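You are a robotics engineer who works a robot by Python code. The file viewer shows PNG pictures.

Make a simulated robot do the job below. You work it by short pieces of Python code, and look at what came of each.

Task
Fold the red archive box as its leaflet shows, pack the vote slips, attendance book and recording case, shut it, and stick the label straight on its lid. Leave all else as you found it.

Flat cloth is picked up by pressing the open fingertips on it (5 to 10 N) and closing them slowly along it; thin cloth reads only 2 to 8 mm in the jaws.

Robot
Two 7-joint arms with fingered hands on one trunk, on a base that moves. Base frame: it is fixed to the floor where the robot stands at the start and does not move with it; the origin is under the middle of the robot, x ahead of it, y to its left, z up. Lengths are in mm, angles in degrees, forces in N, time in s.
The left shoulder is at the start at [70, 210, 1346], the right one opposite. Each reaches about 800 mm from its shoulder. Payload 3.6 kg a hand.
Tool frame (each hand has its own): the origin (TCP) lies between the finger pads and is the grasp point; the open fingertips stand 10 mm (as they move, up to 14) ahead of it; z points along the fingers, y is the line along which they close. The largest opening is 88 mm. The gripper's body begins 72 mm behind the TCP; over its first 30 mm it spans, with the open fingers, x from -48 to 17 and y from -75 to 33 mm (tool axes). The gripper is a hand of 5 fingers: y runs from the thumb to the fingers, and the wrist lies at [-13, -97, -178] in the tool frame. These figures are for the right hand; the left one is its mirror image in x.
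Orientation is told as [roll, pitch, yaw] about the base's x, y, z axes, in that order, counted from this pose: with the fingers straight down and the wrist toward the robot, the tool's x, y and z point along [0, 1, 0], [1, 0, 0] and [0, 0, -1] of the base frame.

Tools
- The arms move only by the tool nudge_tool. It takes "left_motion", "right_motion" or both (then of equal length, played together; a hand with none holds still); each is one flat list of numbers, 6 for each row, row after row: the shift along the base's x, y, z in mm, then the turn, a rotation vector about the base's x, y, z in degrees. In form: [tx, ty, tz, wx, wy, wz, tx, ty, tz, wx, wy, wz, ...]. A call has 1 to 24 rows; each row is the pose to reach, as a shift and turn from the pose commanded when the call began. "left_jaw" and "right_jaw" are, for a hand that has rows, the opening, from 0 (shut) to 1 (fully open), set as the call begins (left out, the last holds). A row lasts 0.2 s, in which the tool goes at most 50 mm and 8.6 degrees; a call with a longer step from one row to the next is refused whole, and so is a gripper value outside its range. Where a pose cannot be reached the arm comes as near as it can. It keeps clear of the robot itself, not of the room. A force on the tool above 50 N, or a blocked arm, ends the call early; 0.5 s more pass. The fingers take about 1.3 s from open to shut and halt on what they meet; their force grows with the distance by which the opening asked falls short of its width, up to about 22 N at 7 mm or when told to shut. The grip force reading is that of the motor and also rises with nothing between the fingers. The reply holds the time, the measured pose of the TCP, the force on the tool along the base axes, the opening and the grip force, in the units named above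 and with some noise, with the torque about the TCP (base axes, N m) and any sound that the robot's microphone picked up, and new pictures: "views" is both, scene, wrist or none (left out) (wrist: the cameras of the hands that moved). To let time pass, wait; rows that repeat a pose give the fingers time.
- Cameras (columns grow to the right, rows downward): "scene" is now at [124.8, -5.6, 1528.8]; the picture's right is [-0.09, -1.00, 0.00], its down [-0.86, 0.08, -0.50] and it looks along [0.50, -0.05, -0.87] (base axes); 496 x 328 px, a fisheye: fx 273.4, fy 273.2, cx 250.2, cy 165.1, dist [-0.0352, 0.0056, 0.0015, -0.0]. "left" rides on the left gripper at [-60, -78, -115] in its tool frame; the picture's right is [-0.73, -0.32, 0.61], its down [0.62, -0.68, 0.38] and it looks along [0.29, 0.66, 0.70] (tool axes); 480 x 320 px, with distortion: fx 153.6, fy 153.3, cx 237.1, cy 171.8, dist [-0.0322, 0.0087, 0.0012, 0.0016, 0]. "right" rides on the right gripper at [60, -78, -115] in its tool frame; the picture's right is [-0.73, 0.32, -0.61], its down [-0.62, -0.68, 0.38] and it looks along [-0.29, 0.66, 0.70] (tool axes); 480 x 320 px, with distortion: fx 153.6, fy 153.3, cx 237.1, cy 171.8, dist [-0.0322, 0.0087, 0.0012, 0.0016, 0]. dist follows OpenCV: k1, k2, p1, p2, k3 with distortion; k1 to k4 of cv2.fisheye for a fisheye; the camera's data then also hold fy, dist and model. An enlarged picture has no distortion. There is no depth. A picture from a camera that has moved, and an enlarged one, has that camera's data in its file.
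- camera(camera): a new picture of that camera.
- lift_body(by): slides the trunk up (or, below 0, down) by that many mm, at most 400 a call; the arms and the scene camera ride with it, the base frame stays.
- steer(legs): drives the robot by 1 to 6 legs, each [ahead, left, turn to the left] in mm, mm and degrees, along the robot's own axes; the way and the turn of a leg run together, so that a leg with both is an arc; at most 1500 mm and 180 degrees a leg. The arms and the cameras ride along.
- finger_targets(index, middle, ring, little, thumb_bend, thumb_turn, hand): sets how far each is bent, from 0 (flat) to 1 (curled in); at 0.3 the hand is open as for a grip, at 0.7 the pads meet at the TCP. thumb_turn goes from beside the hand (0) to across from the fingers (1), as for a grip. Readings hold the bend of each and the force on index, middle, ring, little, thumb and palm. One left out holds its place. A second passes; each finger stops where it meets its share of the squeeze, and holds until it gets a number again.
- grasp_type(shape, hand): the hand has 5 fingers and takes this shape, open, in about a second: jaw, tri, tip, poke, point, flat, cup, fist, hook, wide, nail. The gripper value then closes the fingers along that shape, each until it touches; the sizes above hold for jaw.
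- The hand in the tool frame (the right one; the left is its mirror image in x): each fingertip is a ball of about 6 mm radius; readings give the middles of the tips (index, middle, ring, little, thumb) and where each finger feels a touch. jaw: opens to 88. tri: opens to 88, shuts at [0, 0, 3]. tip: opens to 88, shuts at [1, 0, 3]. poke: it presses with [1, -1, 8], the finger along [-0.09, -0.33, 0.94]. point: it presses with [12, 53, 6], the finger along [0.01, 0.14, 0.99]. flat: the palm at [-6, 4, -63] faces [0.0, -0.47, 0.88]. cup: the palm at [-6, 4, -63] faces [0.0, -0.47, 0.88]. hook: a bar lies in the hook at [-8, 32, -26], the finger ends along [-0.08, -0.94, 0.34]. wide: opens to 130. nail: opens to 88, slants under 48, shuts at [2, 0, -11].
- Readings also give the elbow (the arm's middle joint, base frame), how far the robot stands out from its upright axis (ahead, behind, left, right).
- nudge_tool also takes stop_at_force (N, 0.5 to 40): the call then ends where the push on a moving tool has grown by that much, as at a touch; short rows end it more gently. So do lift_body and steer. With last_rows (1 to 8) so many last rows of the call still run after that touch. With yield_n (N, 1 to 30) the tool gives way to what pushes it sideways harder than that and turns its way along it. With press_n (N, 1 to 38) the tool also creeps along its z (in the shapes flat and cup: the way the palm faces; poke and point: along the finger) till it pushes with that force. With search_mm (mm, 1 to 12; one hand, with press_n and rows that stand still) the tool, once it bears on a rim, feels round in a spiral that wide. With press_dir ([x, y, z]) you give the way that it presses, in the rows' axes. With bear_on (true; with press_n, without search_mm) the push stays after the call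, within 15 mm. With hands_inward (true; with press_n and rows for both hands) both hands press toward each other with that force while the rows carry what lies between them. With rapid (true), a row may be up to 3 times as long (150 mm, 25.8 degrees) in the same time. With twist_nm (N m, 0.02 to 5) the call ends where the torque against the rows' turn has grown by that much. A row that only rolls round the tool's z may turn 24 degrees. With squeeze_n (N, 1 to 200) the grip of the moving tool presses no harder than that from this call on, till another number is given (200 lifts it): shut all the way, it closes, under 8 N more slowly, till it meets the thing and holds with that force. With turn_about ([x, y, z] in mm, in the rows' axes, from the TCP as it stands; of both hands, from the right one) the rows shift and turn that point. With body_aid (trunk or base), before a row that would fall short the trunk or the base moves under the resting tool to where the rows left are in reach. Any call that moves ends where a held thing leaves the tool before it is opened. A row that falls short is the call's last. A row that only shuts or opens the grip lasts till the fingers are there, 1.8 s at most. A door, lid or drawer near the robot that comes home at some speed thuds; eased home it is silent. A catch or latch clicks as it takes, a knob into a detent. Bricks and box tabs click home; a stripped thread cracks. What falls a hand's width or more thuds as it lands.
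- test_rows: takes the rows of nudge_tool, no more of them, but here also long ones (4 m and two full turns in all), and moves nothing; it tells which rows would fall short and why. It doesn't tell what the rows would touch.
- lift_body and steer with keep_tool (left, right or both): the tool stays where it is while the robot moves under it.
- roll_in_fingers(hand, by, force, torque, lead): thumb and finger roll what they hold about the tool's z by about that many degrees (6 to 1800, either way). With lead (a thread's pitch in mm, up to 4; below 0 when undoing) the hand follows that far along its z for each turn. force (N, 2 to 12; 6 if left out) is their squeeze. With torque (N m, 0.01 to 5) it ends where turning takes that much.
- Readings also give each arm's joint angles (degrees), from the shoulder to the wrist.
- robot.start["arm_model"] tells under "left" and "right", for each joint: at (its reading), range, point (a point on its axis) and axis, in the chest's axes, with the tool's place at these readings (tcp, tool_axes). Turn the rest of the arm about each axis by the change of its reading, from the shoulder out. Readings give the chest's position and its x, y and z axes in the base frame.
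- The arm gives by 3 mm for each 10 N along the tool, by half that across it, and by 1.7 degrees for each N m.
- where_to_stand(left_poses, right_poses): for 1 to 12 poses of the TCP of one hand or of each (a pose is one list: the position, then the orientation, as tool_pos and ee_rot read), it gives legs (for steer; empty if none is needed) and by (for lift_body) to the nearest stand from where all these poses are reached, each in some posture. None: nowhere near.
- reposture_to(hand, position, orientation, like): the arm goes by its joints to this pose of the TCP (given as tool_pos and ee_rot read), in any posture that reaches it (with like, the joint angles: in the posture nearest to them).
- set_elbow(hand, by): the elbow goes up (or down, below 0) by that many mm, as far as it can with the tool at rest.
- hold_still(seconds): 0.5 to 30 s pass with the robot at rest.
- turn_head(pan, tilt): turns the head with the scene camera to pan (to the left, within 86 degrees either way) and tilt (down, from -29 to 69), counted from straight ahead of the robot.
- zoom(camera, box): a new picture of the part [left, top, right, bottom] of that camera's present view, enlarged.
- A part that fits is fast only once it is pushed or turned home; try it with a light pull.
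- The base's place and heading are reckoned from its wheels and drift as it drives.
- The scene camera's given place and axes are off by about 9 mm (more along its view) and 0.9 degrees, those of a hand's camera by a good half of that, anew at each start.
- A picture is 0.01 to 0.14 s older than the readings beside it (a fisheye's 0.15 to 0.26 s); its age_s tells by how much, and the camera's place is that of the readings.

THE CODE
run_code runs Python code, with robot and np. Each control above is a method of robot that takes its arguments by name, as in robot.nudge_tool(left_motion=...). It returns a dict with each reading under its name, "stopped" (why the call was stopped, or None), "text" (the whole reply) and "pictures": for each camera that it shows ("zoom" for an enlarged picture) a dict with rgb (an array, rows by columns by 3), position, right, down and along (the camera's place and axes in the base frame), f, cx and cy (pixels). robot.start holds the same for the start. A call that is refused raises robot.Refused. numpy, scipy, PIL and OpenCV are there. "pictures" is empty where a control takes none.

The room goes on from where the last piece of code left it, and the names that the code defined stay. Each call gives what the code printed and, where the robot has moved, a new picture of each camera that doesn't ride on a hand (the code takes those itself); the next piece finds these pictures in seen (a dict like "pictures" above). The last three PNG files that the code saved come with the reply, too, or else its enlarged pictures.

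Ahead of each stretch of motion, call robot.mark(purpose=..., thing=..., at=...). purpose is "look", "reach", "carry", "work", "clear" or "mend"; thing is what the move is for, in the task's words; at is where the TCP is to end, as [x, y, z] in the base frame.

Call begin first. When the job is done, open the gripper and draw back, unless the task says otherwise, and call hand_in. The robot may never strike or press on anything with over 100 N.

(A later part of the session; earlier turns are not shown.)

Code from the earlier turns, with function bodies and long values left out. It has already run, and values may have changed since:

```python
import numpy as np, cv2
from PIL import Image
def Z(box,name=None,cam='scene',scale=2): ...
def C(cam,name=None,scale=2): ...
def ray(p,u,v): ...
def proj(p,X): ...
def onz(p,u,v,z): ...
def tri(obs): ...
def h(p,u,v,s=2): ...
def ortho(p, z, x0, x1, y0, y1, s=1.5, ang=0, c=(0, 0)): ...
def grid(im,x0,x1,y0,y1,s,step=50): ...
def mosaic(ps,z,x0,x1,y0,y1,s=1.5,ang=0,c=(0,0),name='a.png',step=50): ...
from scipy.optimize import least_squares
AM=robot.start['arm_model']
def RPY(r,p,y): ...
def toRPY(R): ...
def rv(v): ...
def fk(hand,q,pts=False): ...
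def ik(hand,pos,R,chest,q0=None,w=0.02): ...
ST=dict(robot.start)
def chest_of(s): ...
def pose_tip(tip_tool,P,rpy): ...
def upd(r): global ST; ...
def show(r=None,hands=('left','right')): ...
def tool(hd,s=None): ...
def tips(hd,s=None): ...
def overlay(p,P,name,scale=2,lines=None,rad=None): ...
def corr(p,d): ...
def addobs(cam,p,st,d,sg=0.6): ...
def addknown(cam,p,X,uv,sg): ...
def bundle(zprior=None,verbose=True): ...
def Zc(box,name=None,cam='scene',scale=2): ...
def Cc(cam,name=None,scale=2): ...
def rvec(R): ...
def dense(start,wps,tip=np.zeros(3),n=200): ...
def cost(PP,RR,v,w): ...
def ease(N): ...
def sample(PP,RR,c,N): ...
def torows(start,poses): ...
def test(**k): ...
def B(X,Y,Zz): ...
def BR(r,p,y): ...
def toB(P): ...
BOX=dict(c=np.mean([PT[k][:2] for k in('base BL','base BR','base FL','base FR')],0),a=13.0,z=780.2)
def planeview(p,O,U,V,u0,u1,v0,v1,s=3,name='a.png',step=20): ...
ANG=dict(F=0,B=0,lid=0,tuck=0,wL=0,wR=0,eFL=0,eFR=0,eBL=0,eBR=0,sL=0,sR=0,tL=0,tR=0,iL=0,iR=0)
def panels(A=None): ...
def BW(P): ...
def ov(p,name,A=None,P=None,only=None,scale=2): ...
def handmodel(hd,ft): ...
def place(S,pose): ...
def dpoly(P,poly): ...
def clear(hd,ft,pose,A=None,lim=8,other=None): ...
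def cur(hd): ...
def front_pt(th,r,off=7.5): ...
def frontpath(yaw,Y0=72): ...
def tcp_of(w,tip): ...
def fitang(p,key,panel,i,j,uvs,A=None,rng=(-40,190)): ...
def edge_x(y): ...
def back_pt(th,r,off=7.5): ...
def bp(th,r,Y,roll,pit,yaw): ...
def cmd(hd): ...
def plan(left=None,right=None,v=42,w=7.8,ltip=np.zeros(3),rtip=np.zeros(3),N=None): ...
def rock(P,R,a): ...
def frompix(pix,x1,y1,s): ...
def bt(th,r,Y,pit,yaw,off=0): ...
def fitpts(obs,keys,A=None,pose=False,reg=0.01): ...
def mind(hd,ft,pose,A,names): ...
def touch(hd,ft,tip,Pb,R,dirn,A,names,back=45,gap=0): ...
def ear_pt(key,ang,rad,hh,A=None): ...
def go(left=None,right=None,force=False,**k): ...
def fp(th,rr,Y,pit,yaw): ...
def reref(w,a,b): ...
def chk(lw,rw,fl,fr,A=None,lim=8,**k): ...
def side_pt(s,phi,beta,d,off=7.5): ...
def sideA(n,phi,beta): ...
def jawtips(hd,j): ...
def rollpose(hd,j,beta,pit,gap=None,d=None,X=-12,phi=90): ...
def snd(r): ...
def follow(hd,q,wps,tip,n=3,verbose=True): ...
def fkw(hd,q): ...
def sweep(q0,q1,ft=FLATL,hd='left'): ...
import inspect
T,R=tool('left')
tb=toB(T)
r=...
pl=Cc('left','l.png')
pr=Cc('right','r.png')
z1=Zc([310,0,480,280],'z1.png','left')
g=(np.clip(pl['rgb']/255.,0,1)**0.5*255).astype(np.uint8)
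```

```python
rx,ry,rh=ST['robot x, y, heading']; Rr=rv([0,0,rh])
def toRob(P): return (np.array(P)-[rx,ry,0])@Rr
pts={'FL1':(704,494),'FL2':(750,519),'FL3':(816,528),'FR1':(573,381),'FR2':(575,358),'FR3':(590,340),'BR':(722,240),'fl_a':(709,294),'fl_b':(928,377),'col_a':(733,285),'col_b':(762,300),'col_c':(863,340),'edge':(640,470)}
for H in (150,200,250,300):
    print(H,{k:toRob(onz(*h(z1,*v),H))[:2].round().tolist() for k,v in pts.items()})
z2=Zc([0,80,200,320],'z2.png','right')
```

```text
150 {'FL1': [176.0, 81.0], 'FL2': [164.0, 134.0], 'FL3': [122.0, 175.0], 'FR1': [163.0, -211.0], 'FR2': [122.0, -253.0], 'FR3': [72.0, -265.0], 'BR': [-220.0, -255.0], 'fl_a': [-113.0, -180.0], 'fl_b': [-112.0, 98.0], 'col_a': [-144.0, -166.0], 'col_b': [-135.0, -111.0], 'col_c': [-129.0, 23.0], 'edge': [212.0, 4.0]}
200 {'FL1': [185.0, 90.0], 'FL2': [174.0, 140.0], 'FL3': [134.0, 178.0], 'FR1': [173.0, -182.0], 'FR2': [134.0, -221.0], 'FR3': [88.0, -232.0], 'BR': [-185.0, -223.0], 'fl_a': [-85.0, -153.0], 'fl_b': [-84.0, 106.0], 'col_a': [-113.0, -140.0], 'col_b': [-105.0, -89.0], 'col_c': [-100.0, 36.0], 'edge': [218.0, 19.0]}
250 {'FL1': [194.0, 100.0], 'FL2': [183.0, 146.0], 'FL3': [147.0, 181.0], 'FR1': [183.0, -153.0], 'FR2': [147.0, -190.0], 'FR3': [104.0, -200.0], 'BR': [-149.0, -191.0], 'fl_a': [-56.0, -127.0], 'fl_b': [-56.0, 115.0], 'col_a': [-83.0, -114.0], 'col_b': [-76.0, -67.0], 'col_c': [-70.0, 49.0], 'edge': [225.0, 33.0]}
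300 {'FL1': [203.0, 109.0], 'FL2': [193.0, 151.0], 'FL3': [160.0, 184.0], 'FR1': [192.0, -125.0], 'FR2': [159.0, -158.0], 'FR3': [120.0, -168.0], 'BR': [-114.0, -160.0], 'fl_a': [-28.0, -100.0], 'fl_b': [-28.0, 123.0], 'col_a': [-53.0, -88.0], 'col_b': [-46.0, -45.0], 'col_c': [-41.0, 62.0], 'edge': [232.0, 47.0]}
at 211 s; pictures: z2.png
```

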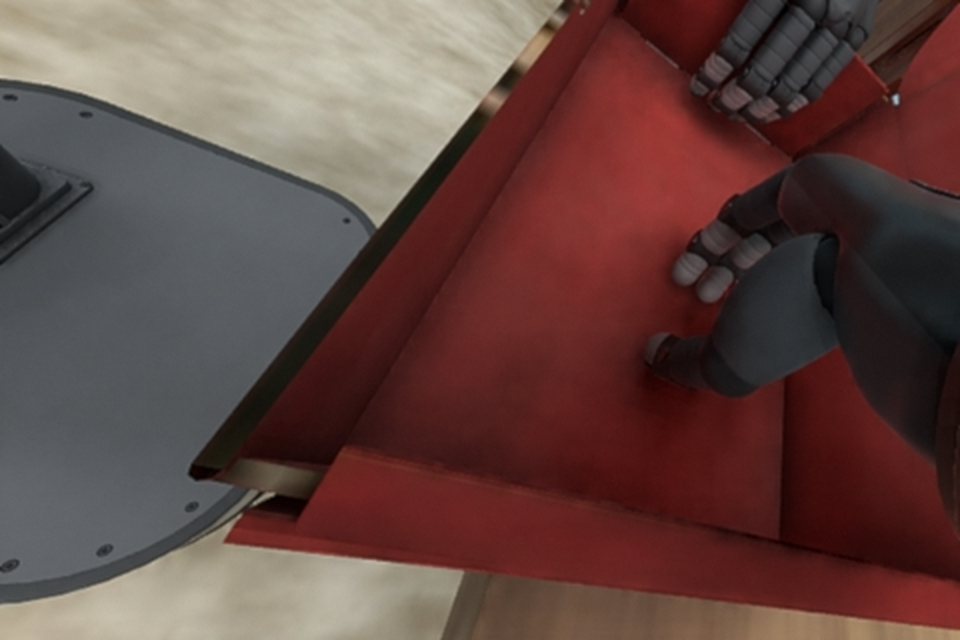

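```python
za=Zc([140,60,240,115],'z1.png')
zb=Zc([110,200,230,280],'z2.png')
zc=Zc([150,95,330,215],'z3.png')
```

```text
at 211 s; pictures: z1.png, z2.png, z3.png
```

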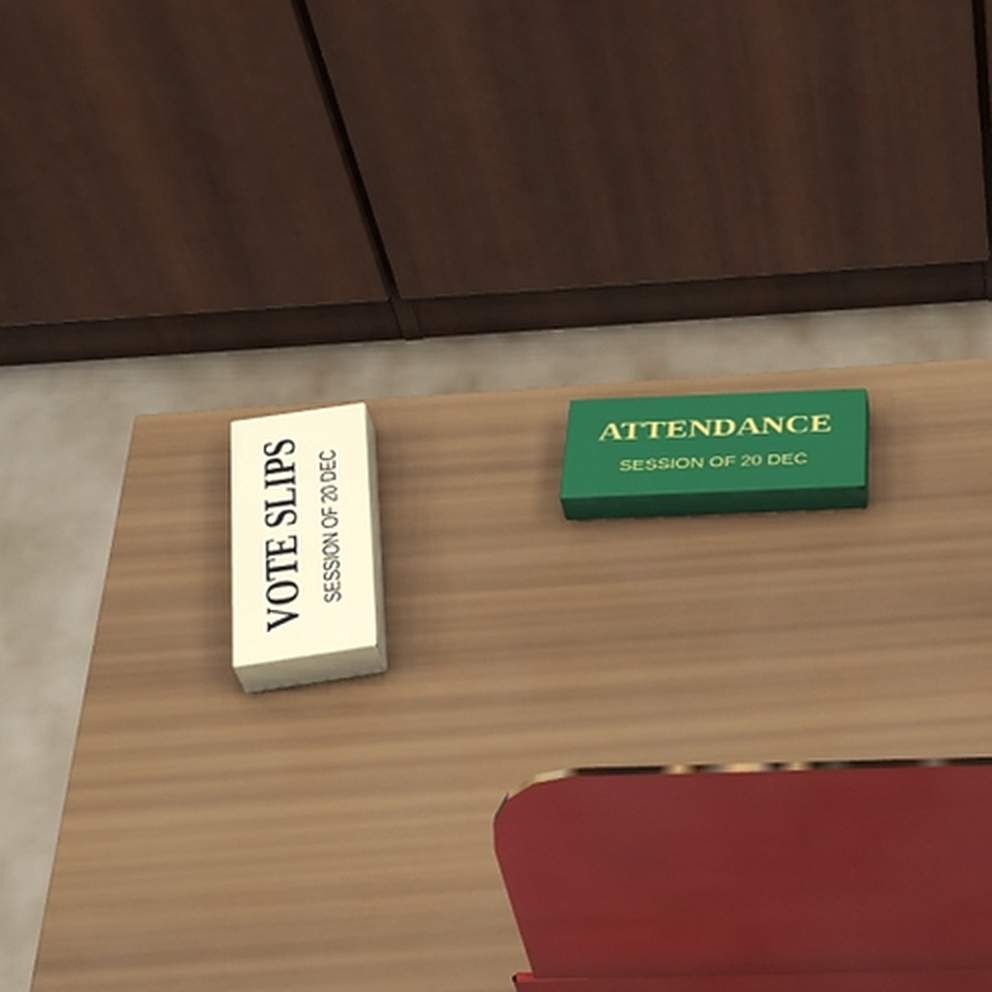

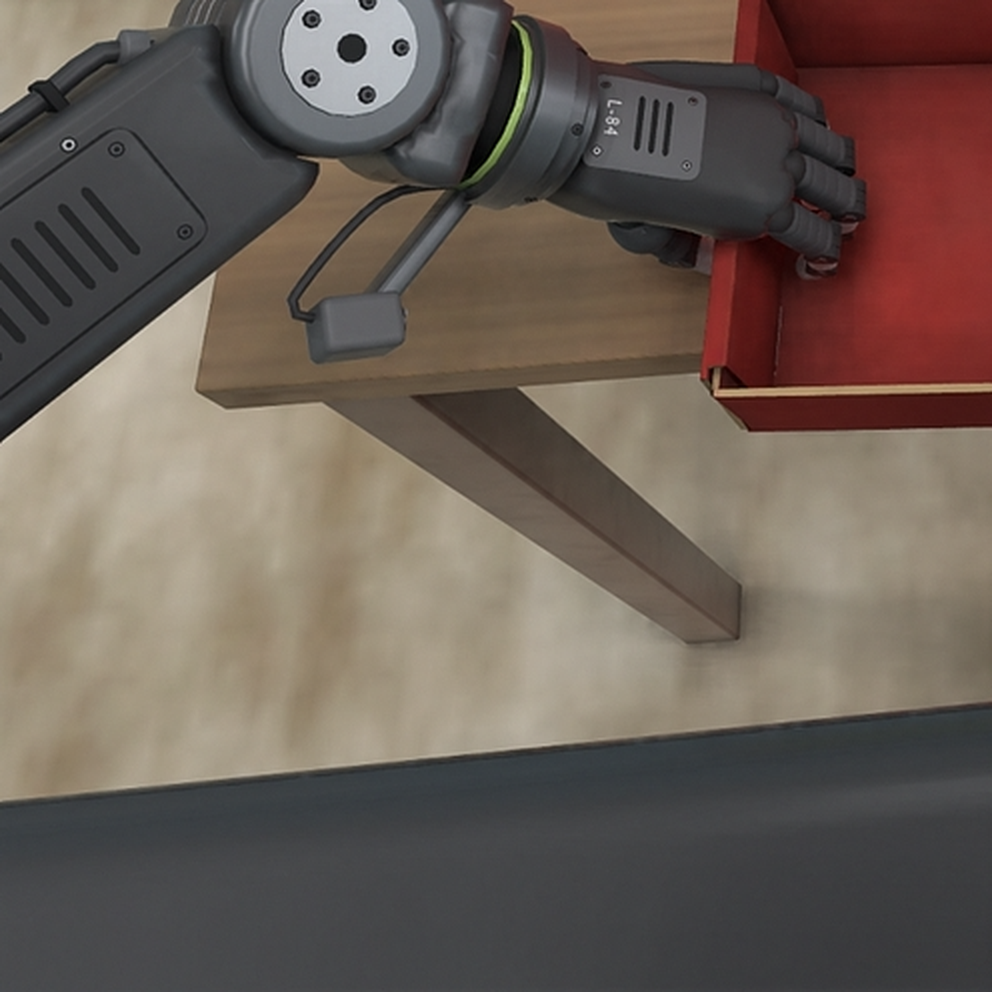

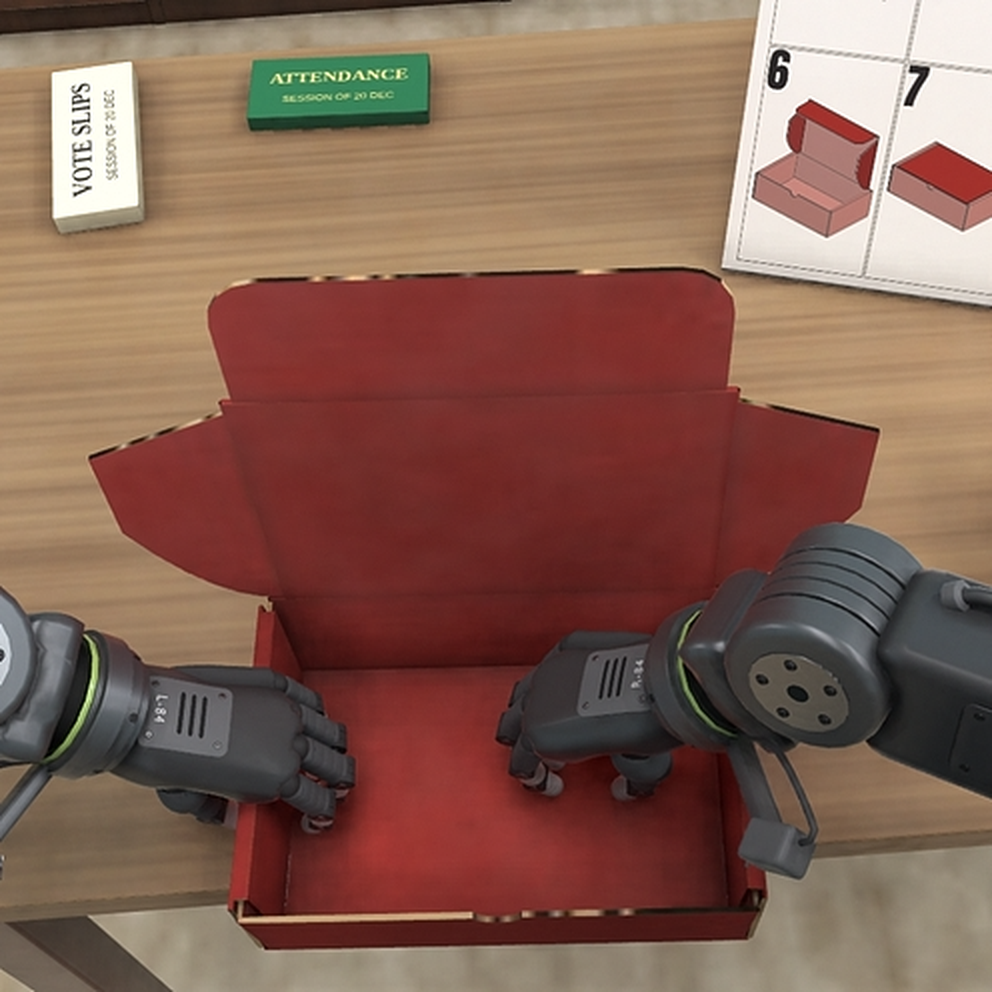

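```python
def cub(x):
    cx,cy,a,L,W,Hh=x; R=rv([0,0,a]); return lambda sx,sy,t: np.array([cx,cy,780.2])+R@np.array([sx*L/2,sy*W/2,t*Hh])
def fitcub(obs,x0,free=None):
    x0=np.array(x0,float); free=free if free is not None else list(range(6))
    def res(y):
        x=x0.copy(); x[free]=y; c=cub(x); out=[]
        for p,uv,k in obs:
            X=c(*k); out+=list((proj(p,X)[0]-np.array(h(p,*uv)[1:]))*np.linalg.norm(X-p['position'])/p['f'])
        return out
    s=least_squares(res,x0[free]); x=x0.copy(); x[free]=s.x; print(x.round(1),'res',np.round(s.fun,1)); return x
# long axis = local x
SL=fitcub([(za,(231,421),(1,1,1)),(za,(365,403),(1,-1,1)),(za,(232,667),(-1,1,1)),(za,(377,645),(-1,-1,1)),(za,(244,692),(-1,1,0)),(za,(387,669),(-1,-1,0))],[1055,558,0,135,54,18])
BK=fitcub([(za,(570,401),(-1,1,1)),(za,(867,389),(1,1,1)),(za,(560,498),(-1,-1,1)),(za,(866,485),(1,-1,1)),(za,(566,520),(-1,-1,0)),(za,(867,507),(1,-1,0))],[1078,390,-96,120,66,14])
print('leg',[onz(*h(zb,*uv),0).round() for uv in[(688,642),(738,638),(741,585)]],'corner',onz(*h(zb,197,389),780.2).round())
ANG.update(sL=90,tL=90,iL=90)
f=fitpts([(zc,(90,458),'wL',5),(zc,(879,430),'wR',5),(zc,(220,402),'lid',2),(zc,(738,388),'lid',1),(zc,(400,274),'tuck',3,4),(zc,(650,268),'tuck',3,4),(zc,(400,916),'F',1,2),(zc,(700,912),'F',1,2),(zc,(265,948),'F',3),(zc,(748,938),'F',0),(zc,(229,909),'sL',3),(zc,(259,607),'sL',2),(zc,(767,897),'sR',3)],['F','B','lid','tuck','wL','wR'],pose=True)
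ov(zc,'o.png',f)
```

```text
[1052.   559.6    1.6  138.3   55.9   13.8] res [-0.2  0.2  0.1 -0.2  0.2 -0.2  0.   0.1  0.  -0.4 -0.1  0.4]
[1074.9  390.7  -96.7  124.3   56.5   11.7] res [-0.1  0.  -0.2 -0.   0.1 -0.1 -0.3  0.2  0.1 -0.2  0.5  0.1]
leg [array([551., 674.,   0.]), array([548., 636.,   0.]), array([586., 631.,   0.])] corner [538. 686. 780.]
{'F': 85.1, 'B': 84.4, 'lid': -1.0, 'tuck': -2.8, 'wL': 4.0, 'wR': 0.0} res [ 1.   0.1 -1.6  0.3  1.4  0.  -0.7  0.4  0.1 -0.1  0.7 -0.7  3.4 -0.2 -3.9 -0.6  1.1  0.7  0.8  0.3 -1.4  0.6] {'c': array([546.4, 346.7]), 'a': np.float64(-7.786802727304912), 'z': 780.2}
at 211 s; pictures: o.png
```

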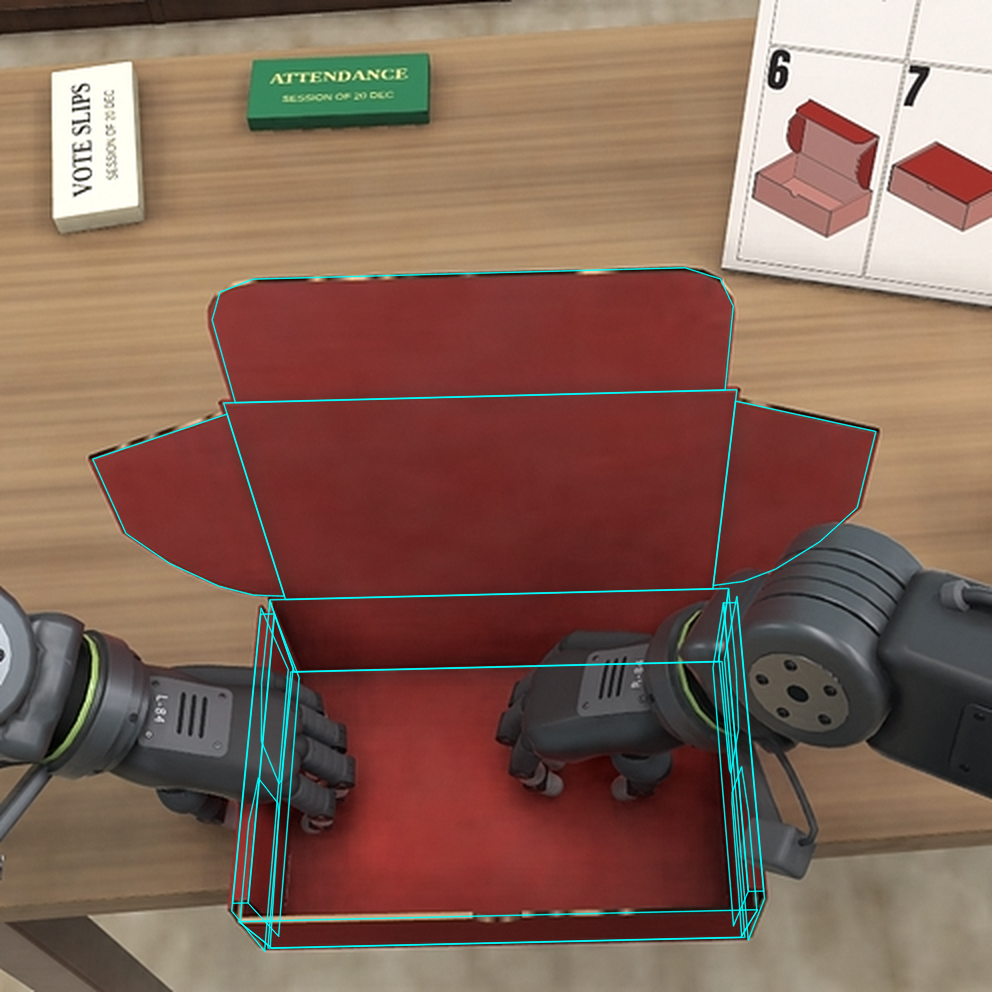

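```python
ANG.update(f)
def chest_at(x,y,hd,z): return np.array([x,y,z]),rv([0,0,hd])
def ikpref(hd,pos,R,ch,seeds=None):
    best=None
    for q0 in seeds or [AM[hd]['at'],[40,40,-20,80,20,-40,0],[50,40,-50,60,90,-50,-70],[50,30,0,50,-60,-50,80]]:
        q,e,a,J=ik(hd,pos,R,ch,np.array(q0,float),w=0.02)
        rg=np.array(AM[hd]['range']); m=np.minimum(q-rg[:,0],rg[:,1]-q).min()
        sc=e+a*3-min(m,25)*0.05
        if best is None or sc<best[0]: best=(sc,q,e,a,J,m)
    return best[1:]
def tilt(R,deg): return R@rv([0,deg,0])
def wrist(hd,T,R): return T+R@np.array([13 if hd=='left' else -13,-97,-178.])
Rs1=tilt(RPY(0,0,SL[2]-90),15); Rs2=tilt(RPY(0,0,SL[2]+90),-12)
print(Rs1[:,2],Rs2[:,2])
for st in [(330,410,-38,1250),(360,400,-35,1250),(370,390,-35,1220),(400,350,-20,1250),(430,340,-4,1279)]:
    ch=chest_at(*st); sh=ch[0]+ch[1]@[68,209,0]; print(st,'shoulder',sh.round(),'leg',((np.array([548,634,0])-ch[0])@ch[1])[:2].round())
    for nm,T,R in [('slips-',np.array([1040,559,793]),Rs1),('slips+',np.array([1040,559,794]),Rs2),('book',np.array([1075,391,792]),RPY(0,0,-6.7)),('place',np.array([633,370,796]),RPY(0,0,-4.6)),('above',np.array([610,370,890]),RPY(0,0,-4.6))]:
        q,e,a,J,m=ikpref('left',T,R,ch); W=wrist('left',T,R)
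        print('  ',nm,q.round(),round(e,1),round(a,1),'d',np.linalg.norm(W-sh).round(),'elbow',J[3].round(),'wrist in chest',((W-ch[0])@ch[1]).round())
```

```text
[ 0.3  0.  -1. ] [ 0.2  0.  -1. ]
(330, 410, -38, 1250) shoulder [ 512.  533. 1250.] leg [ 34. 311.]
   slips- [  23.   56.  -28.   42.  113.  -53. -107.] 0.0 0.0 d 580.0 elbow [ 739.  670. 1093.] wrist in chest [ 380.  608. -282.]
   slips+ [ 34.  11.  38.  52. -51. -79. 103.] 0.0 0.0 d 563.0 elbow [ 706.  477. 1017.] wrist in chest [ 491.  448. -285.]
   book [ 30.  29. -12.  55.  13. -50.  31.] 0.0 0.0 d 558.0 elbow [ 726.  547. 1028.] wrist in chest [ 509.  404. -280.]
   place [-42. -10. -15. 129. -43. -61.  46.] 0.0 0.0 d 311.0 elbow [ 333.  597. 1008.] wrist in chest [ 175.  112. -276.]
   above [-42.  -7. -30. 142. -55. -79.  46.] 11.0 3.1 d 231.0 elbow [ 335.  605. 1009.] wrist in chest [ 157.   98. -182.]
(360, 400, -35, 1250) shoulder [ 536.  532. 1250.] leg [ 20. 300.]
   slips- [  17.   59.  -30.   54.  113.  -49. -102.] 0.0 0.0 d 560.0 elbow [ 744.  699. 1096.] wrist in chest [ 381.  578. -282.]
   slips+ [ 31.   3.  41.  61. -55. -79.  98.] 0.0 0.0 d 543.0 elbow [ 703.  461. 1002.] wrist in chest [ 484.  413. -285.]
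   book [ 25.  27. -12.  64.  10. -54.  33.] 0.0 0.0 d 538.0 elbow [ 730.  560. 1012.] wrist in chest [ 499.  368. -280.]
   place [-44.  -2. -24. 129. -47. -65.  55.] 0.0 0.0 d 310.0 elbow [ 366.  625. 1010.] wrist in chest [ 151.   94. -276.]
   above [-46.  -3. -37. 142. -59. -79.  51.] 10.0 3.0 d 231.0 elbow [ 352.  621. 1020.] wrist in chest [ 132.   81. -182.]
(370, 390, -35, 1220) shoulder [ 546.  522. 1220.] leg [  6. 302.]
   slips- [ 14.  68. -34.  64. -59.  45.  81.] 0.0 0.0 d 539.0 elbow [ 751.  719. 1101.] wrist in chest [ 367.  581. -252.]
   slips+ [ 33.  -2.  48.  72. -61. -79.  89.] 0.0 0.0 d 518.0 elbow [703. 427. 973.] wrist in chest [ 470.  415. -255.]
   book [ 25.  40. -27.  74.  20. -58.  46.] 0.0 0.0 d 513.0 elbow [ 758.  601. 1011.] wrist in chest [ 485.  371. -250.]
   place [-49.  -4. -24. 136. -48. -65.  50.] 0.0 0.0 d 279.0 elbow [ 352.  615. 1000.] wrist in chest [ 137.   97. -246.]
   above [-49.  -7. -43. 142. -72. -79.  50.] 22.8 7.9 d 203.0 elbow [ 336.  598. 1007.] wrist in chest [ 118.   83. -152.]
(400, 350, -20, 1250) shoulder [ 535.  523. 1250.] leg [ 42. 317.]
   slips- [  32.   49.  -40.   53.  104.  -54. -102.] 0.0 0.0 d 562.0 elbow [ 735.  686. 1081.] wrist in chest [ 463.  493. -282.]
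   slips+ [ 31.  -3.  27.  62. -54. -79.  98.] 0.0 0.0 d 542.0 elbow [ 703.  458. 1000.] wrist in chest [ 519.  307. -285.]
   book [ 29.  18. -20.  65.   8. -54.  28.] 0.0 0.0 d 537.0 elbow [ 722.  547. 1006.] wrist in chest [ 523.  260. -280.]
   place [-42.  12. -36. 130. -46. -66.  57.] 0.0 0.0 d 306.0 elbow [ 377.  632. 1010.] wrist in chest [ 115.   85. -276.]
   above [-45.  10. -48. 142. -60. -79.  52.] 13.1 3.9 d 226.0 elbow [ 354.  621. 1021.] wrist in chest [  94.   77. -182.]
(430, 340, -4, 1279) shoulder [ 512.  544. 1279.] leg [ 97. 302.]
   slips- [ 47.  26. -49.  31. -82.  58.  68.] 0.0 0.0 d 592.0 elbow [ 742.  643. 1098.] wrist in chest [ 550.  354. -311.]
   slips+ [ 37.  -8.   9.  41. -52. -75. 110.] 0.0 0.0 d 580.0 elbow [ 716.  489. 1054.] wrist in chest [ 553.  160. -314.]
   book [ 41.   5. -44.  45.  12. -43.  33.] 0.0 0.0 d 575.0 elbow [ 731.  538. 1062.] wrist in chest [ 544.  113. -309.]
   place [-39.  11. -41. 122. -45. -58.  49.] 0.0 0.0 d 342.0 elbow [ 340.  599. 1030.] wrist in chest [ 104.   58. -305.]
   above [-43.  14. -50. 140. -50. -72.  44.] 0.0 0.0 d 261.0 elbow [ 323.  611. 1046.] wrist in chest [  81.   56. -211.]
at 211 s; pictures: none, as the robot has not moved
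```

```python
p=Cc('scene','s.png')
b0=onz(*h(p,563,220),780.2); b1=onz(*h(p,797,264),780.2); print(b0,b1)
ex=(b1-b0)/np.linalg.norm(b1-b0); nb=np.array([-ex[1],ex[0],0]); nb*=np.sign(nb[0])
def lres(x):
    u=x[0]*(np.cos(x[1])*np.array([0,0,1])+np.sin(x[1])*nb)
    return np.r_[proj(p,b0+u)[0]-h(p,585,44)[1:],proj(p,b1+u)[0]-h(p,835,100)[1:]]
s=least_squares(lres,[300,0.3]); print(s.x[0],np.degrees(s.x[1]),s.fun)
u=s.x[0]*(np.cos(s.x[1])*np.array([0,0,1])+np.sin(s.x[1])*nb); LEAF=np.array([b0,b1,b1+u,b0+u]); print(LEAF.round())
zd=Zc([330,125,420,195],'z1.png')
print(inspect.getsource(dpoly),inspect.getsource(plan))
```

```text
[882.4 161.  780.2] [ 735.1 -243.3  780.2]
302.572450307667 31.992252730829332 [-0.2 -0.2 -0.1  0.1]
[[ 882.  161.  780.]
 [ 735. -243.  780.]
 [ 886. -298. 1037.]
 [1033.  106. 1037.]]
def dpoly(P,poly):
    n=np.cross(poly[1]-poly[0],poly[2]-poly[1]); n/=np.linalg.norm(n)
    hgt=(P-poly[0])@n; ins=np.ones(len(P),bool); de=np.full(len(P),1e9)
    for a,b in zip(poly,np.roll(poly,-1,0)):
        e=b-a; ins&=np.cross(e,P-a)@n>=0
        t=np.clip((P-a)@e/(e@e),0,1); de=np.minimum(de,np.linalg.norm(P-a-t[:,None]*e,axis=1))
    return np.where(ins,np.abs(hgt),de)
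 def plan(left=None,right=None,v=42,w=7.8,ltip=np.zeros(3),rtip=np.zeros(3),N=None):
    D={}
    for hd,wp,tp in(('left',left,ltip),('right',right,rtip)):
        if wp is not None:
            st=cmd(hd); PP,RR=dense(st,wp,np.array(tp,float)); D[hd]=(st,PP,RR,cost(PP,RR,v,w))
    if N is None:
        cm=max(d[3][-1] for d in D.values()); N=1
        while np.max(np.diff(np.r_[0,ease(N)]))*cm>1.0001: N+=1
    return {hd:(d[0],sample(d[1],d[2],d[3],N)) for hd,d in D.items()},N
at 211 s; pictures: s.png, z1.png
```

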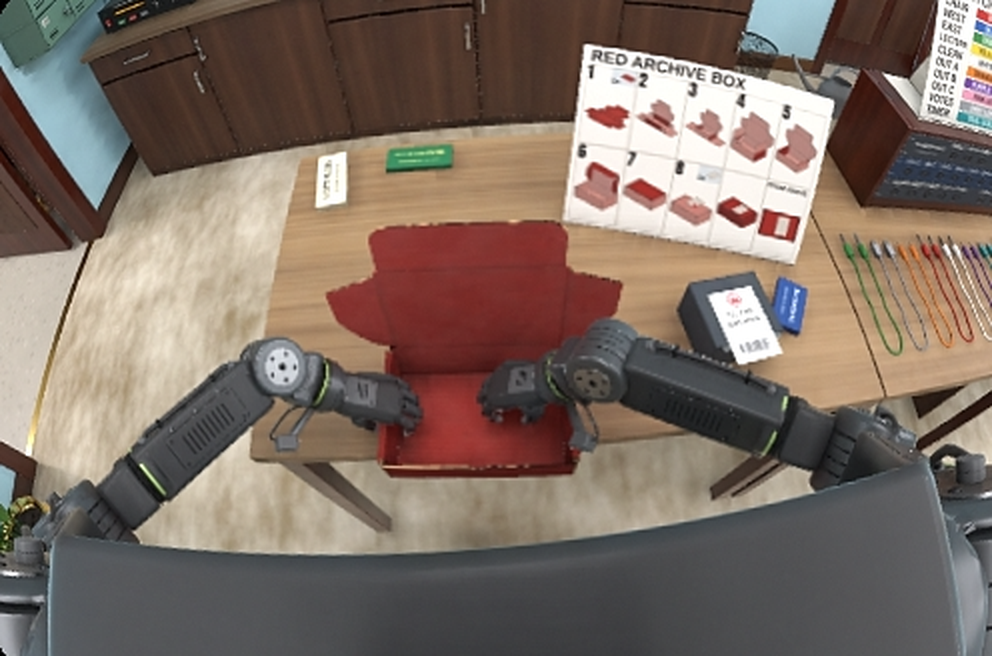

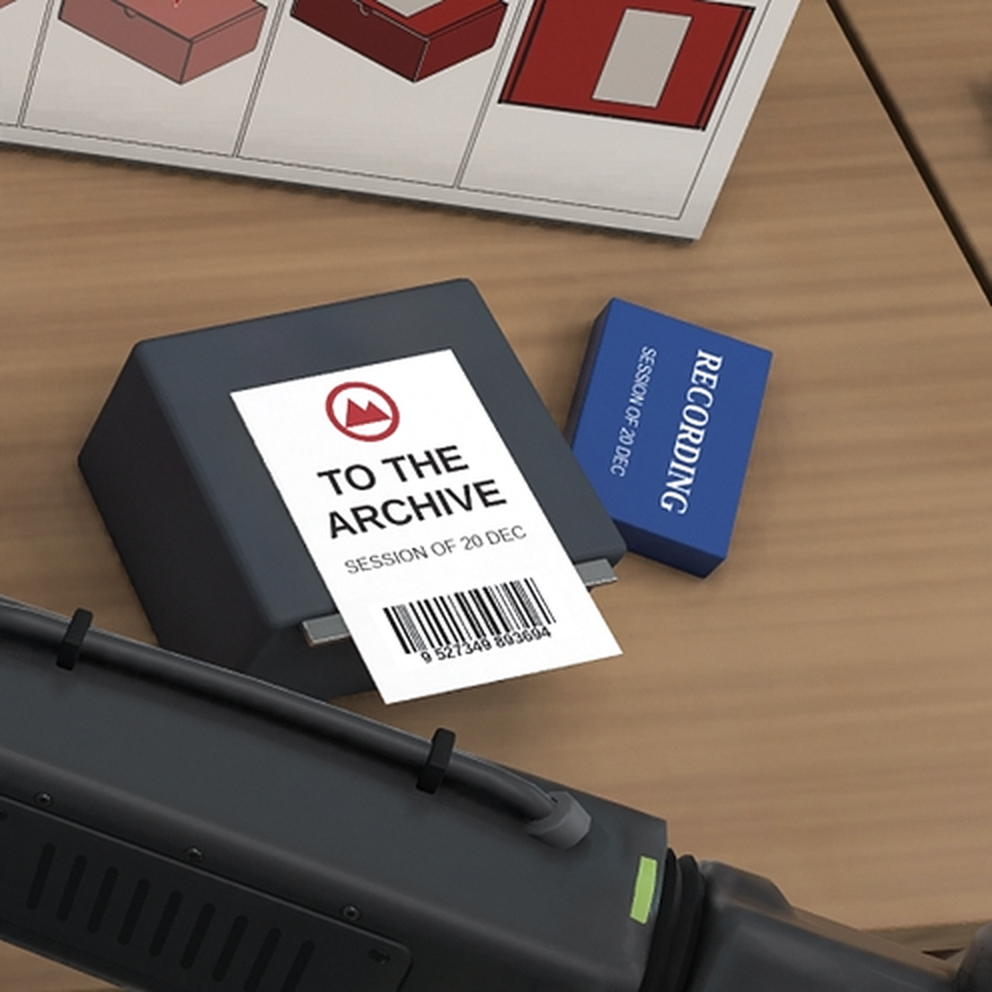

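```python
Tr,Rr_=tool('right'); tbr=toB(Tr)
robot.mark(purpose='reach',thing='left side wall of the red archive box',at=B(-9,118,16).round().tolist())
r=go(left=[(B(-9,118,16),BR(0,0,-90))],right=[(B(tbr[0]-4,tbr[1],105),Rr_)],left_jaw=0.0,squeeze_n=10,N=6,hold=1)
print(toB(tips('left')).round(1))
old=dict(BOX); Tl,Rl=tool('left'); tl=toB(Tl)
BOX.update(c=np.array([615.,365.]),a=-4.6)
tgt=(B(*tl),rv([0,0,BOX['a']-old['a']])@Rl)
robot.mark(purpose='carry',thing='red archive box',at=tgt[0].round().tolist())
r=go(left=[tgt],right=[(np.array([560,290,1010.]),RPY(0,-15,35))],v=30,w=6)
pl=Cc('left','l.png'); p=Cc('scene'); ov(p,'o.png')
```

```text
t 213.4 stopped: None
  left [553.1, 464.4, 795.5] [-0.1, -0.3, -97.3] F [0.7, -1.2, -0.5] w 2.3 ff [7.4, 3.0, 1.0, 0.1, 10.8, 0.1]
  right [540.3, 303.3, 885.6] [0.0, 0.9, 70.2] F [-0.2, 0.4, -1.0] w 30.3 ff [0.0, 0.0, 0.0, 0.0, 0.1, 0.0]
   left joints allow a turn about the tool's z of: [150.0, -140.0] | right joints allow a turn about the tool's z of: [50.0, -200.0]
[[-15.3 110.5  11.4]
 [  0.5 112.   11.6]
 [ 13.7 111.6  15.4]
 [ 25.9 112.4  24.5]
 [-10.2 127.2  11.5]]
t 215.6 stopped: None
  left [615.8, 484.3, 797.4] [-0.2, 0.1, -94.4] F [-0.7, 0.0, -0.5] w 2.9 ff [6.4, 3.1, 1.3, 0.3, 10.5, 0.2]
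  right [560.5, 290.0, 1010.3] [0.1, -14.9, 35.2] F [0.5, -0.2, -0.6] w 30.3 ff [0.1, 0.0, 0.0, 0.1, 0.0, 0.0]
   left joints allow a turn about the tool's z of: [140.0, -140.0] | right joints allow a turn about the tool's z of: [10.0, -300.0]
at 216 s; pictures: scene, l.png, o.png
```

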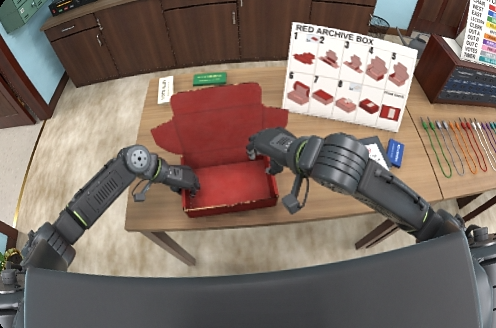

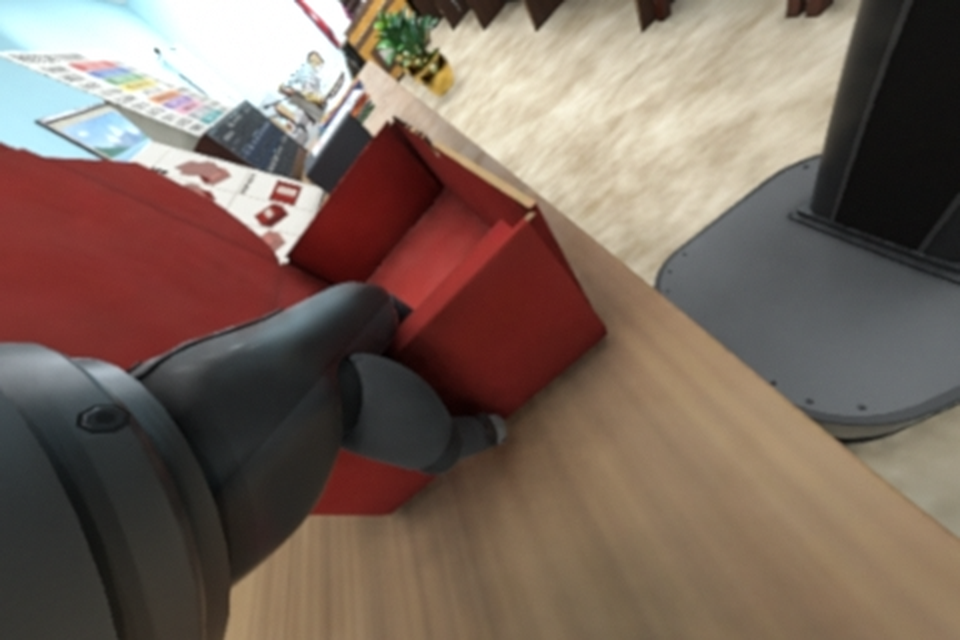

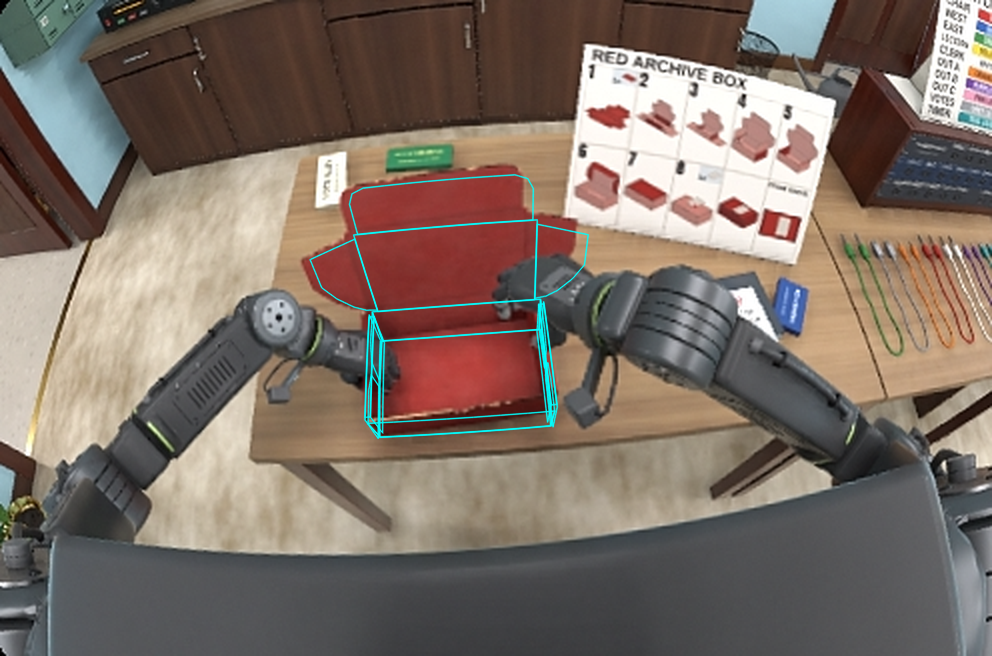

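```python
zc=Zc([140,70,310,230],'z1.png')
print(toB(tips('left')).round(1), ST['left_elbow'],ST['right_elbow'],ST['right_joint angles'],ST['left_joint angles'],ST['chest position'])
```

```text
[[-13.4 112.2  13.1]
 [ -0.4 111.5  14.6]
 [ 14.2 113.   17.2]
 [ 26.4 114.4  28.7]
 [ -8.3 129.4  14.5]] [399.2, 728.6, 1061.6] [318.1, -29.8, 1037.2] [16.0, 37.0, -43.3, 141.4, 20.5, -71.8, 26.6] [26.0, 39.2, -50.7, 85.0, 81.4, -60.3, -70.5] [182.7, 357.7, 1278.0]
at 216 s; pictures: z1.png
```

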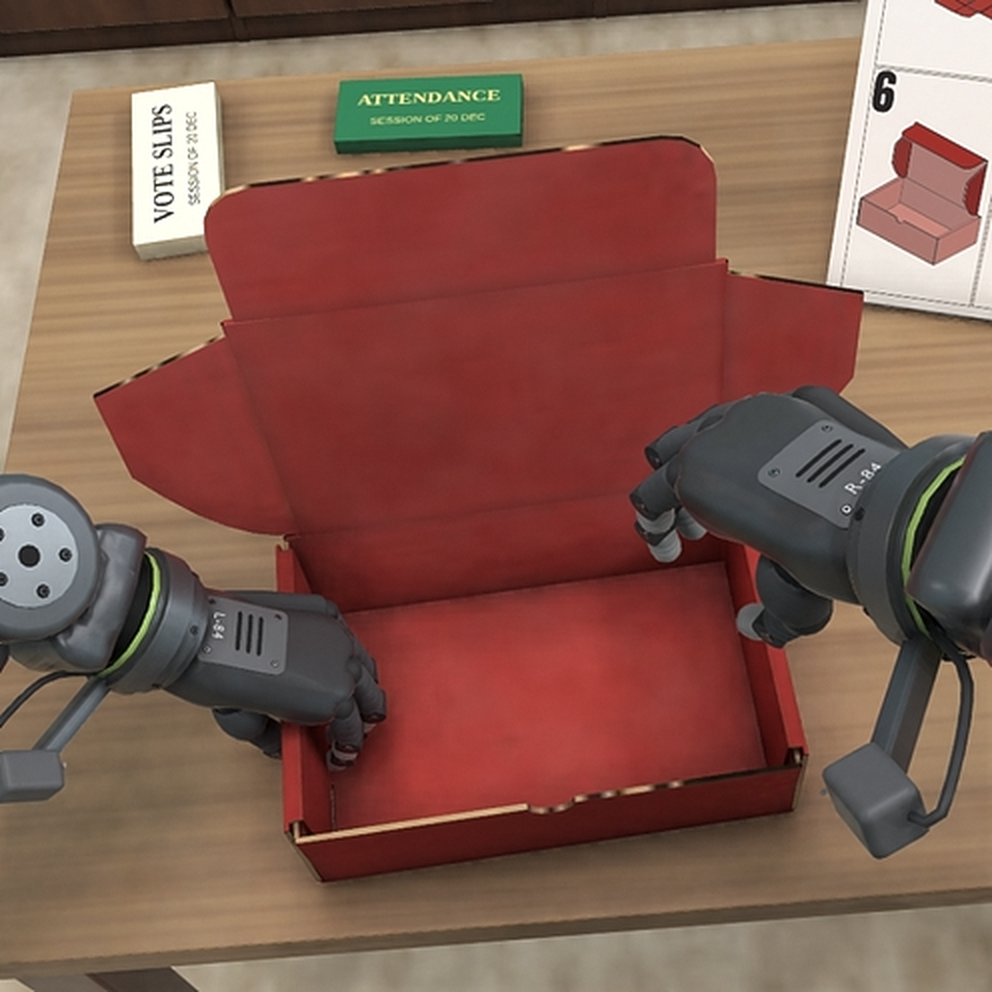

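```python
obs=[(zc,(95,396),'wL',5),(zc,(863,292),'wR',5),(zc,(222,323),'lid',2),(zc,(727,260),'lid',1),(zc,(400,170),'tuck',3,4),(zc,(600,145),'tuck',3,4),(zc,(400,824),'F',1,2),(zc,(720,776),'F',1,2),(zc,(322,880),'F',3),(zc,(794,810),'F',0),(zc,(285,832),'sL',3),(zc,(277,547),'sL',2),(zc,(808,754),'sR',3)]
B0=dict(BOX)
f=fitpts(obs,['F','B','lid','tuck','wL','wR'],pose=True)
ov(zc,'o.png',f)
```

```text
{'F': 85.8, 'B': 84.2, 'lid': -1.0, 'tuck': -1.4, 'wL': 3.2, 'wR': 0.5} res [ 1.5  0.1 -2.   0.6  0.9  0.4 -2.2  0.3 -0.1  0.1 -0.2  0.2  4.1 -0.6 -3.8  0.4  1.3 -0.   1.7  0.1 -1.7  1. ] {'c': array([624.7, 366.9]), 'a': np.float64(-0.295192321621216), 'z': 780.2}
at 216 s; pictures: o.png
```

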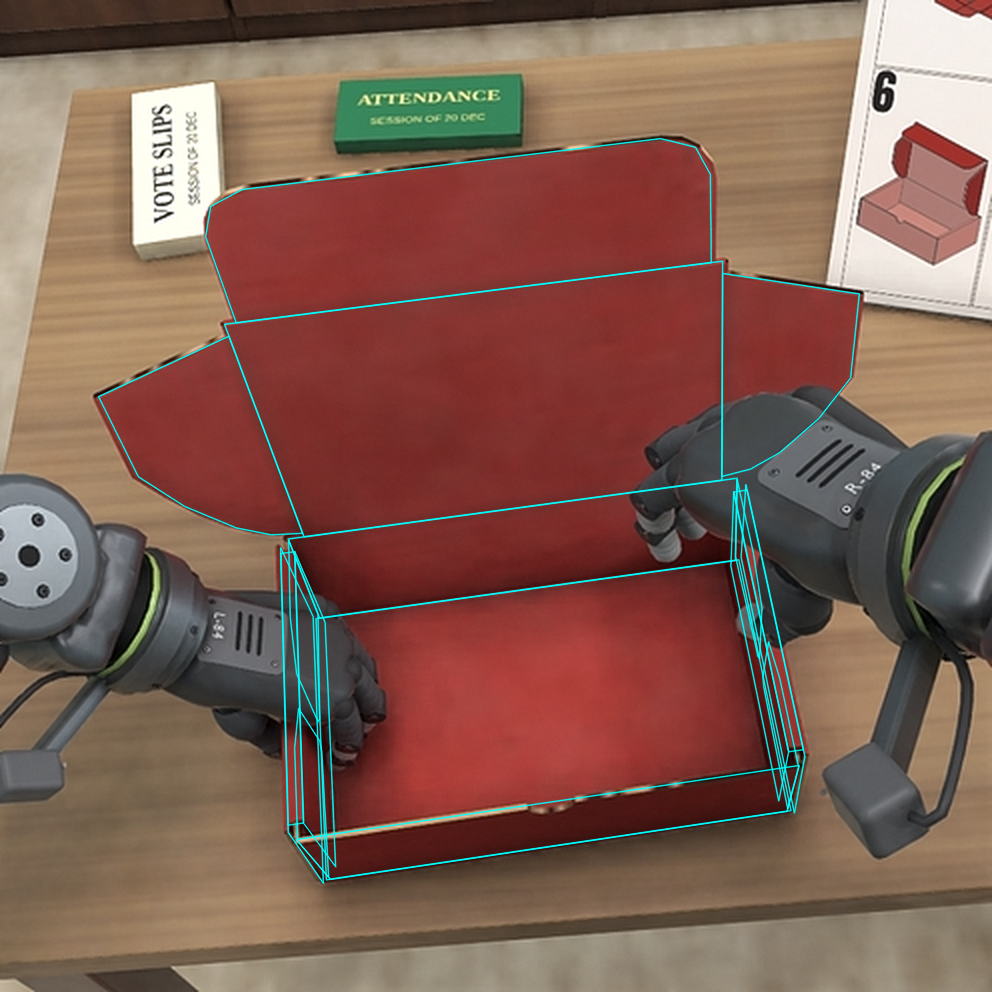

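```python
ANG.update(f)
def armclear(hd,E=None,W=None,S=None,A=None,shift=np.zeros(3)):
    cp,cR=chest_of(ST); s=1 if hd=='left' else -1
    S=cp+cR@[68,209*s,0] if S is None else S; E=np.array(ST[hd+'_elbow']) if E is None else E; W=wrist(hd,*tool(hd)) if W is None else W
    t=np.linspace(0,1,25)[:,None]; P=np.r_[S+(E-S)*t,E+(W-E)*t]+shift; rad=np.r_[np.full(25,55.),np.linspace(55,42,25)]
    o={k:(dpoly(toB(P),v)-rad).min() for k,v in panels(A).items() if k in('lid','tuck','wL','wR','sL','sR','F')}
    o['leaf']=(dpoly(P,LEAF)-rad).min(); o['disp']=(dpoly(P,np.array([[540,25,857],[700,25,857],[700,-105,857],[540,-105,857.]]))-rad).min()
    return {k:round(float(v)) for k,v in o.items() if v<120}
Tl,Rl=tool('left')
lw=[(Tl+[0,0,60],Rl),(Tl+[0,5,110],Rl),(np.array([630,570,985.]),RPY(0,0,-90)),(np.array([650,605,1015.]),RPY(0,0,SL[2]-90))]
rw=[(np.array([605,315,1095.]),RPY(0,-28,18)),(np.array([650,335,1135.]),RPY(0,-38,3))]
chk(lw,rw,jawtips('left',0.4),jawtips('right',0.85),lim=25)
test(left=lw,right=rw)
```

```text
0 L eFL:idx=14 eFL:mid=16 eFL:ring=23 eFL:thb=17 eFL:idxS=20 eFL:thbS=24 eBL:idx=24 eBL:mid=18 eBL:ring=16 eBL:lit=17 eBL:thb=21 eBL:litS=23 sL:idx=17 sL:mid=19 sL:ring=20 sL:lit=21 sL:thb=13 sL:idxS=23 sL:litS=23 sL:thbS=18 tL:lit=25 tL:idxS=16 tL:midS=22 tL:ringS=22 tL:litS=18 tL:thbS=18 tL:palm=22 iL:idx=10 iL:mid=12 iL:ring=13 iL:lit=14 iL:thb=20 iL:idxS=16 iL:midS=22 iL:ringS=22 iL:litS=18 iL:thbS=23 iL:palm=22 other:palm-idx=188 | R 
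1 L eFL:idx=17 eFL:mid=21 eFL:thb=21 eBL:mid=22 eBL:ring=20 eBL:lit=24 sL:idx=17 sL:mid=19 sL:ring=20 sL:lit=25 sL:thb=14 tL:idx=10 tL:mid=12 tL:ring=13 tL:lit=19 tL:thb=14 tL:idxS=20 iL:idx=10 iL:mid=12 iL:ring=13 iL:lit=19 iL:thb=21 iL:idxS=20 other:palm-idx=176 | R 
2 L other:palm-idx=165 | R 
3 L other:palm-idx=169 | R 
4 L other:palm-idx=190 | R 
5 L other:midS-thb=209 | R 
6 L other:midS-thb=219 | R 
7 L other:midS-thb=225 | R 
8 rows: every row is in reach
left fingertips at the last pose, as now bent (base frame): [[645.0, 597.0, 1010.0], [659.0, 597.0, 1011.0], [673.0, 599.0, 1014.0], [685.0, 600.0, 1025.0], [649.0, 614.0, 1011.0]]
right fingertips at the last pose, as now bent (base frame): [[669.0, 341.0, 1145.0], [669.0, 327.0, 1145.0], [668.0, 313.0, 1148.0], [664.0, 301.0, 1157.0], [634.0, 335.0, 1120.0]]
at 216 s; pictures: scene
```

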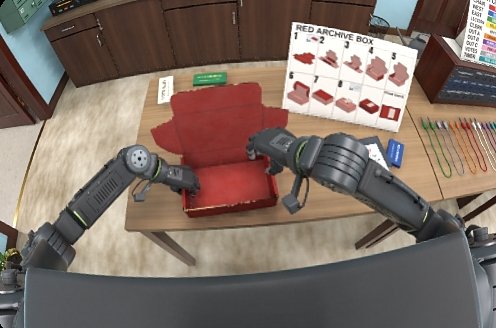

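```python
def go2(left=None,right=None,v=42,w=7.8,ltip=np.zeros(3),rtip=np.zeros(3),N=None,hold=0,pre={},**kw):
    """like go, but a hand may wait pre[hd] rows (creeping) at the start, e.g. while its fingers open"""
    pl,N=plan(left,right,v,w,ltip,rtip,N); m=max(list(pre.values())+[0]); rows={}
    for hd,(st,ps) in pl.items():
        k=pre.get(hd,0)
        if k<m:
            ps=plan(**{hd:left if hd=='left' else right},v=v,w=w,ltip=ltip,rtip=rtip,N=N+m-k)[0][hd][1]
        d=ps[0][0]-st[0]; d=d/max(np.linalg.norm(d),1e-6)*min(1.0,np.linalg.norm(d))
        rows[hd]=torows(st,[(st[0]+d*(i+1)/k,st[1]) for i in range(k)]+ps+[ps[-1]]*hold)
    a={hd+'_motion':x for hd,x in rows.items()}
    t=robot.test_rows(**a)['text']
    if 'every row is in reach' not in t: raise RuntimeError('NOT MOVED: '+t)
    r=upd(robot.nudge_tool(**a,**kw)); show(r,tuple(pl)); print('  ',snd(r)); return r
robot.mark(purpose='clear',thing='red archive box',at=lw[-1][0].round().tolist())
r=go2(left=lw,right=rw,pre={'left':2},left_jaw=0.85,right_jaw=0.85,squeeze_n=200)
print(ST['left_elbow'],ST['right_elbow'],ST['right_joint angles'],ST['left_joint angles'],ST['chest position'])
for dx in (0,100,200,260,322): print(dx,armclear('left',shift=np.array([dx,-0.055*dx,0])),armclear('right',shift=np.array([dx,-0.055*dx,0])))
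pl=Cc('left','l.png'); pr=Cc('right','r.png')
```

```text
t 219.1 stopped: None
  left [650.9, 605.0, 1013.2] [0.1, -0.4, -88.6] F [-0.1, 0.1, 0.2] w 74.7 ff [0.1, 0.1, 0.0, 0.0, 0.0, 0.1]
  right [650.5, 337.3, 1133.1] [0.4, -38.1, 2.6] F [1.1, 0.0, 0.5] w 75.6 ff [0.0, 0.0, 0.0, 0.0, 0.0, 0.0]
   []
[394.3, 826.2, 1194.4] [466.6, 184.8, 1479.3] [135.5, -7.4, -139.7, 133.6, 32.0, -81.4, 157.3] [44.8, 66.1, -48.4, 100.2, 105.7, -72.6, -62.3] [181.5, 357.6, 1279.1]
0 {} {}
100 {} {}
200 {} {}
260 {} {'tuck': 107}
322 {} {'tuck': 116}
at 219 s; pictures: scene, l.png, r.png
```

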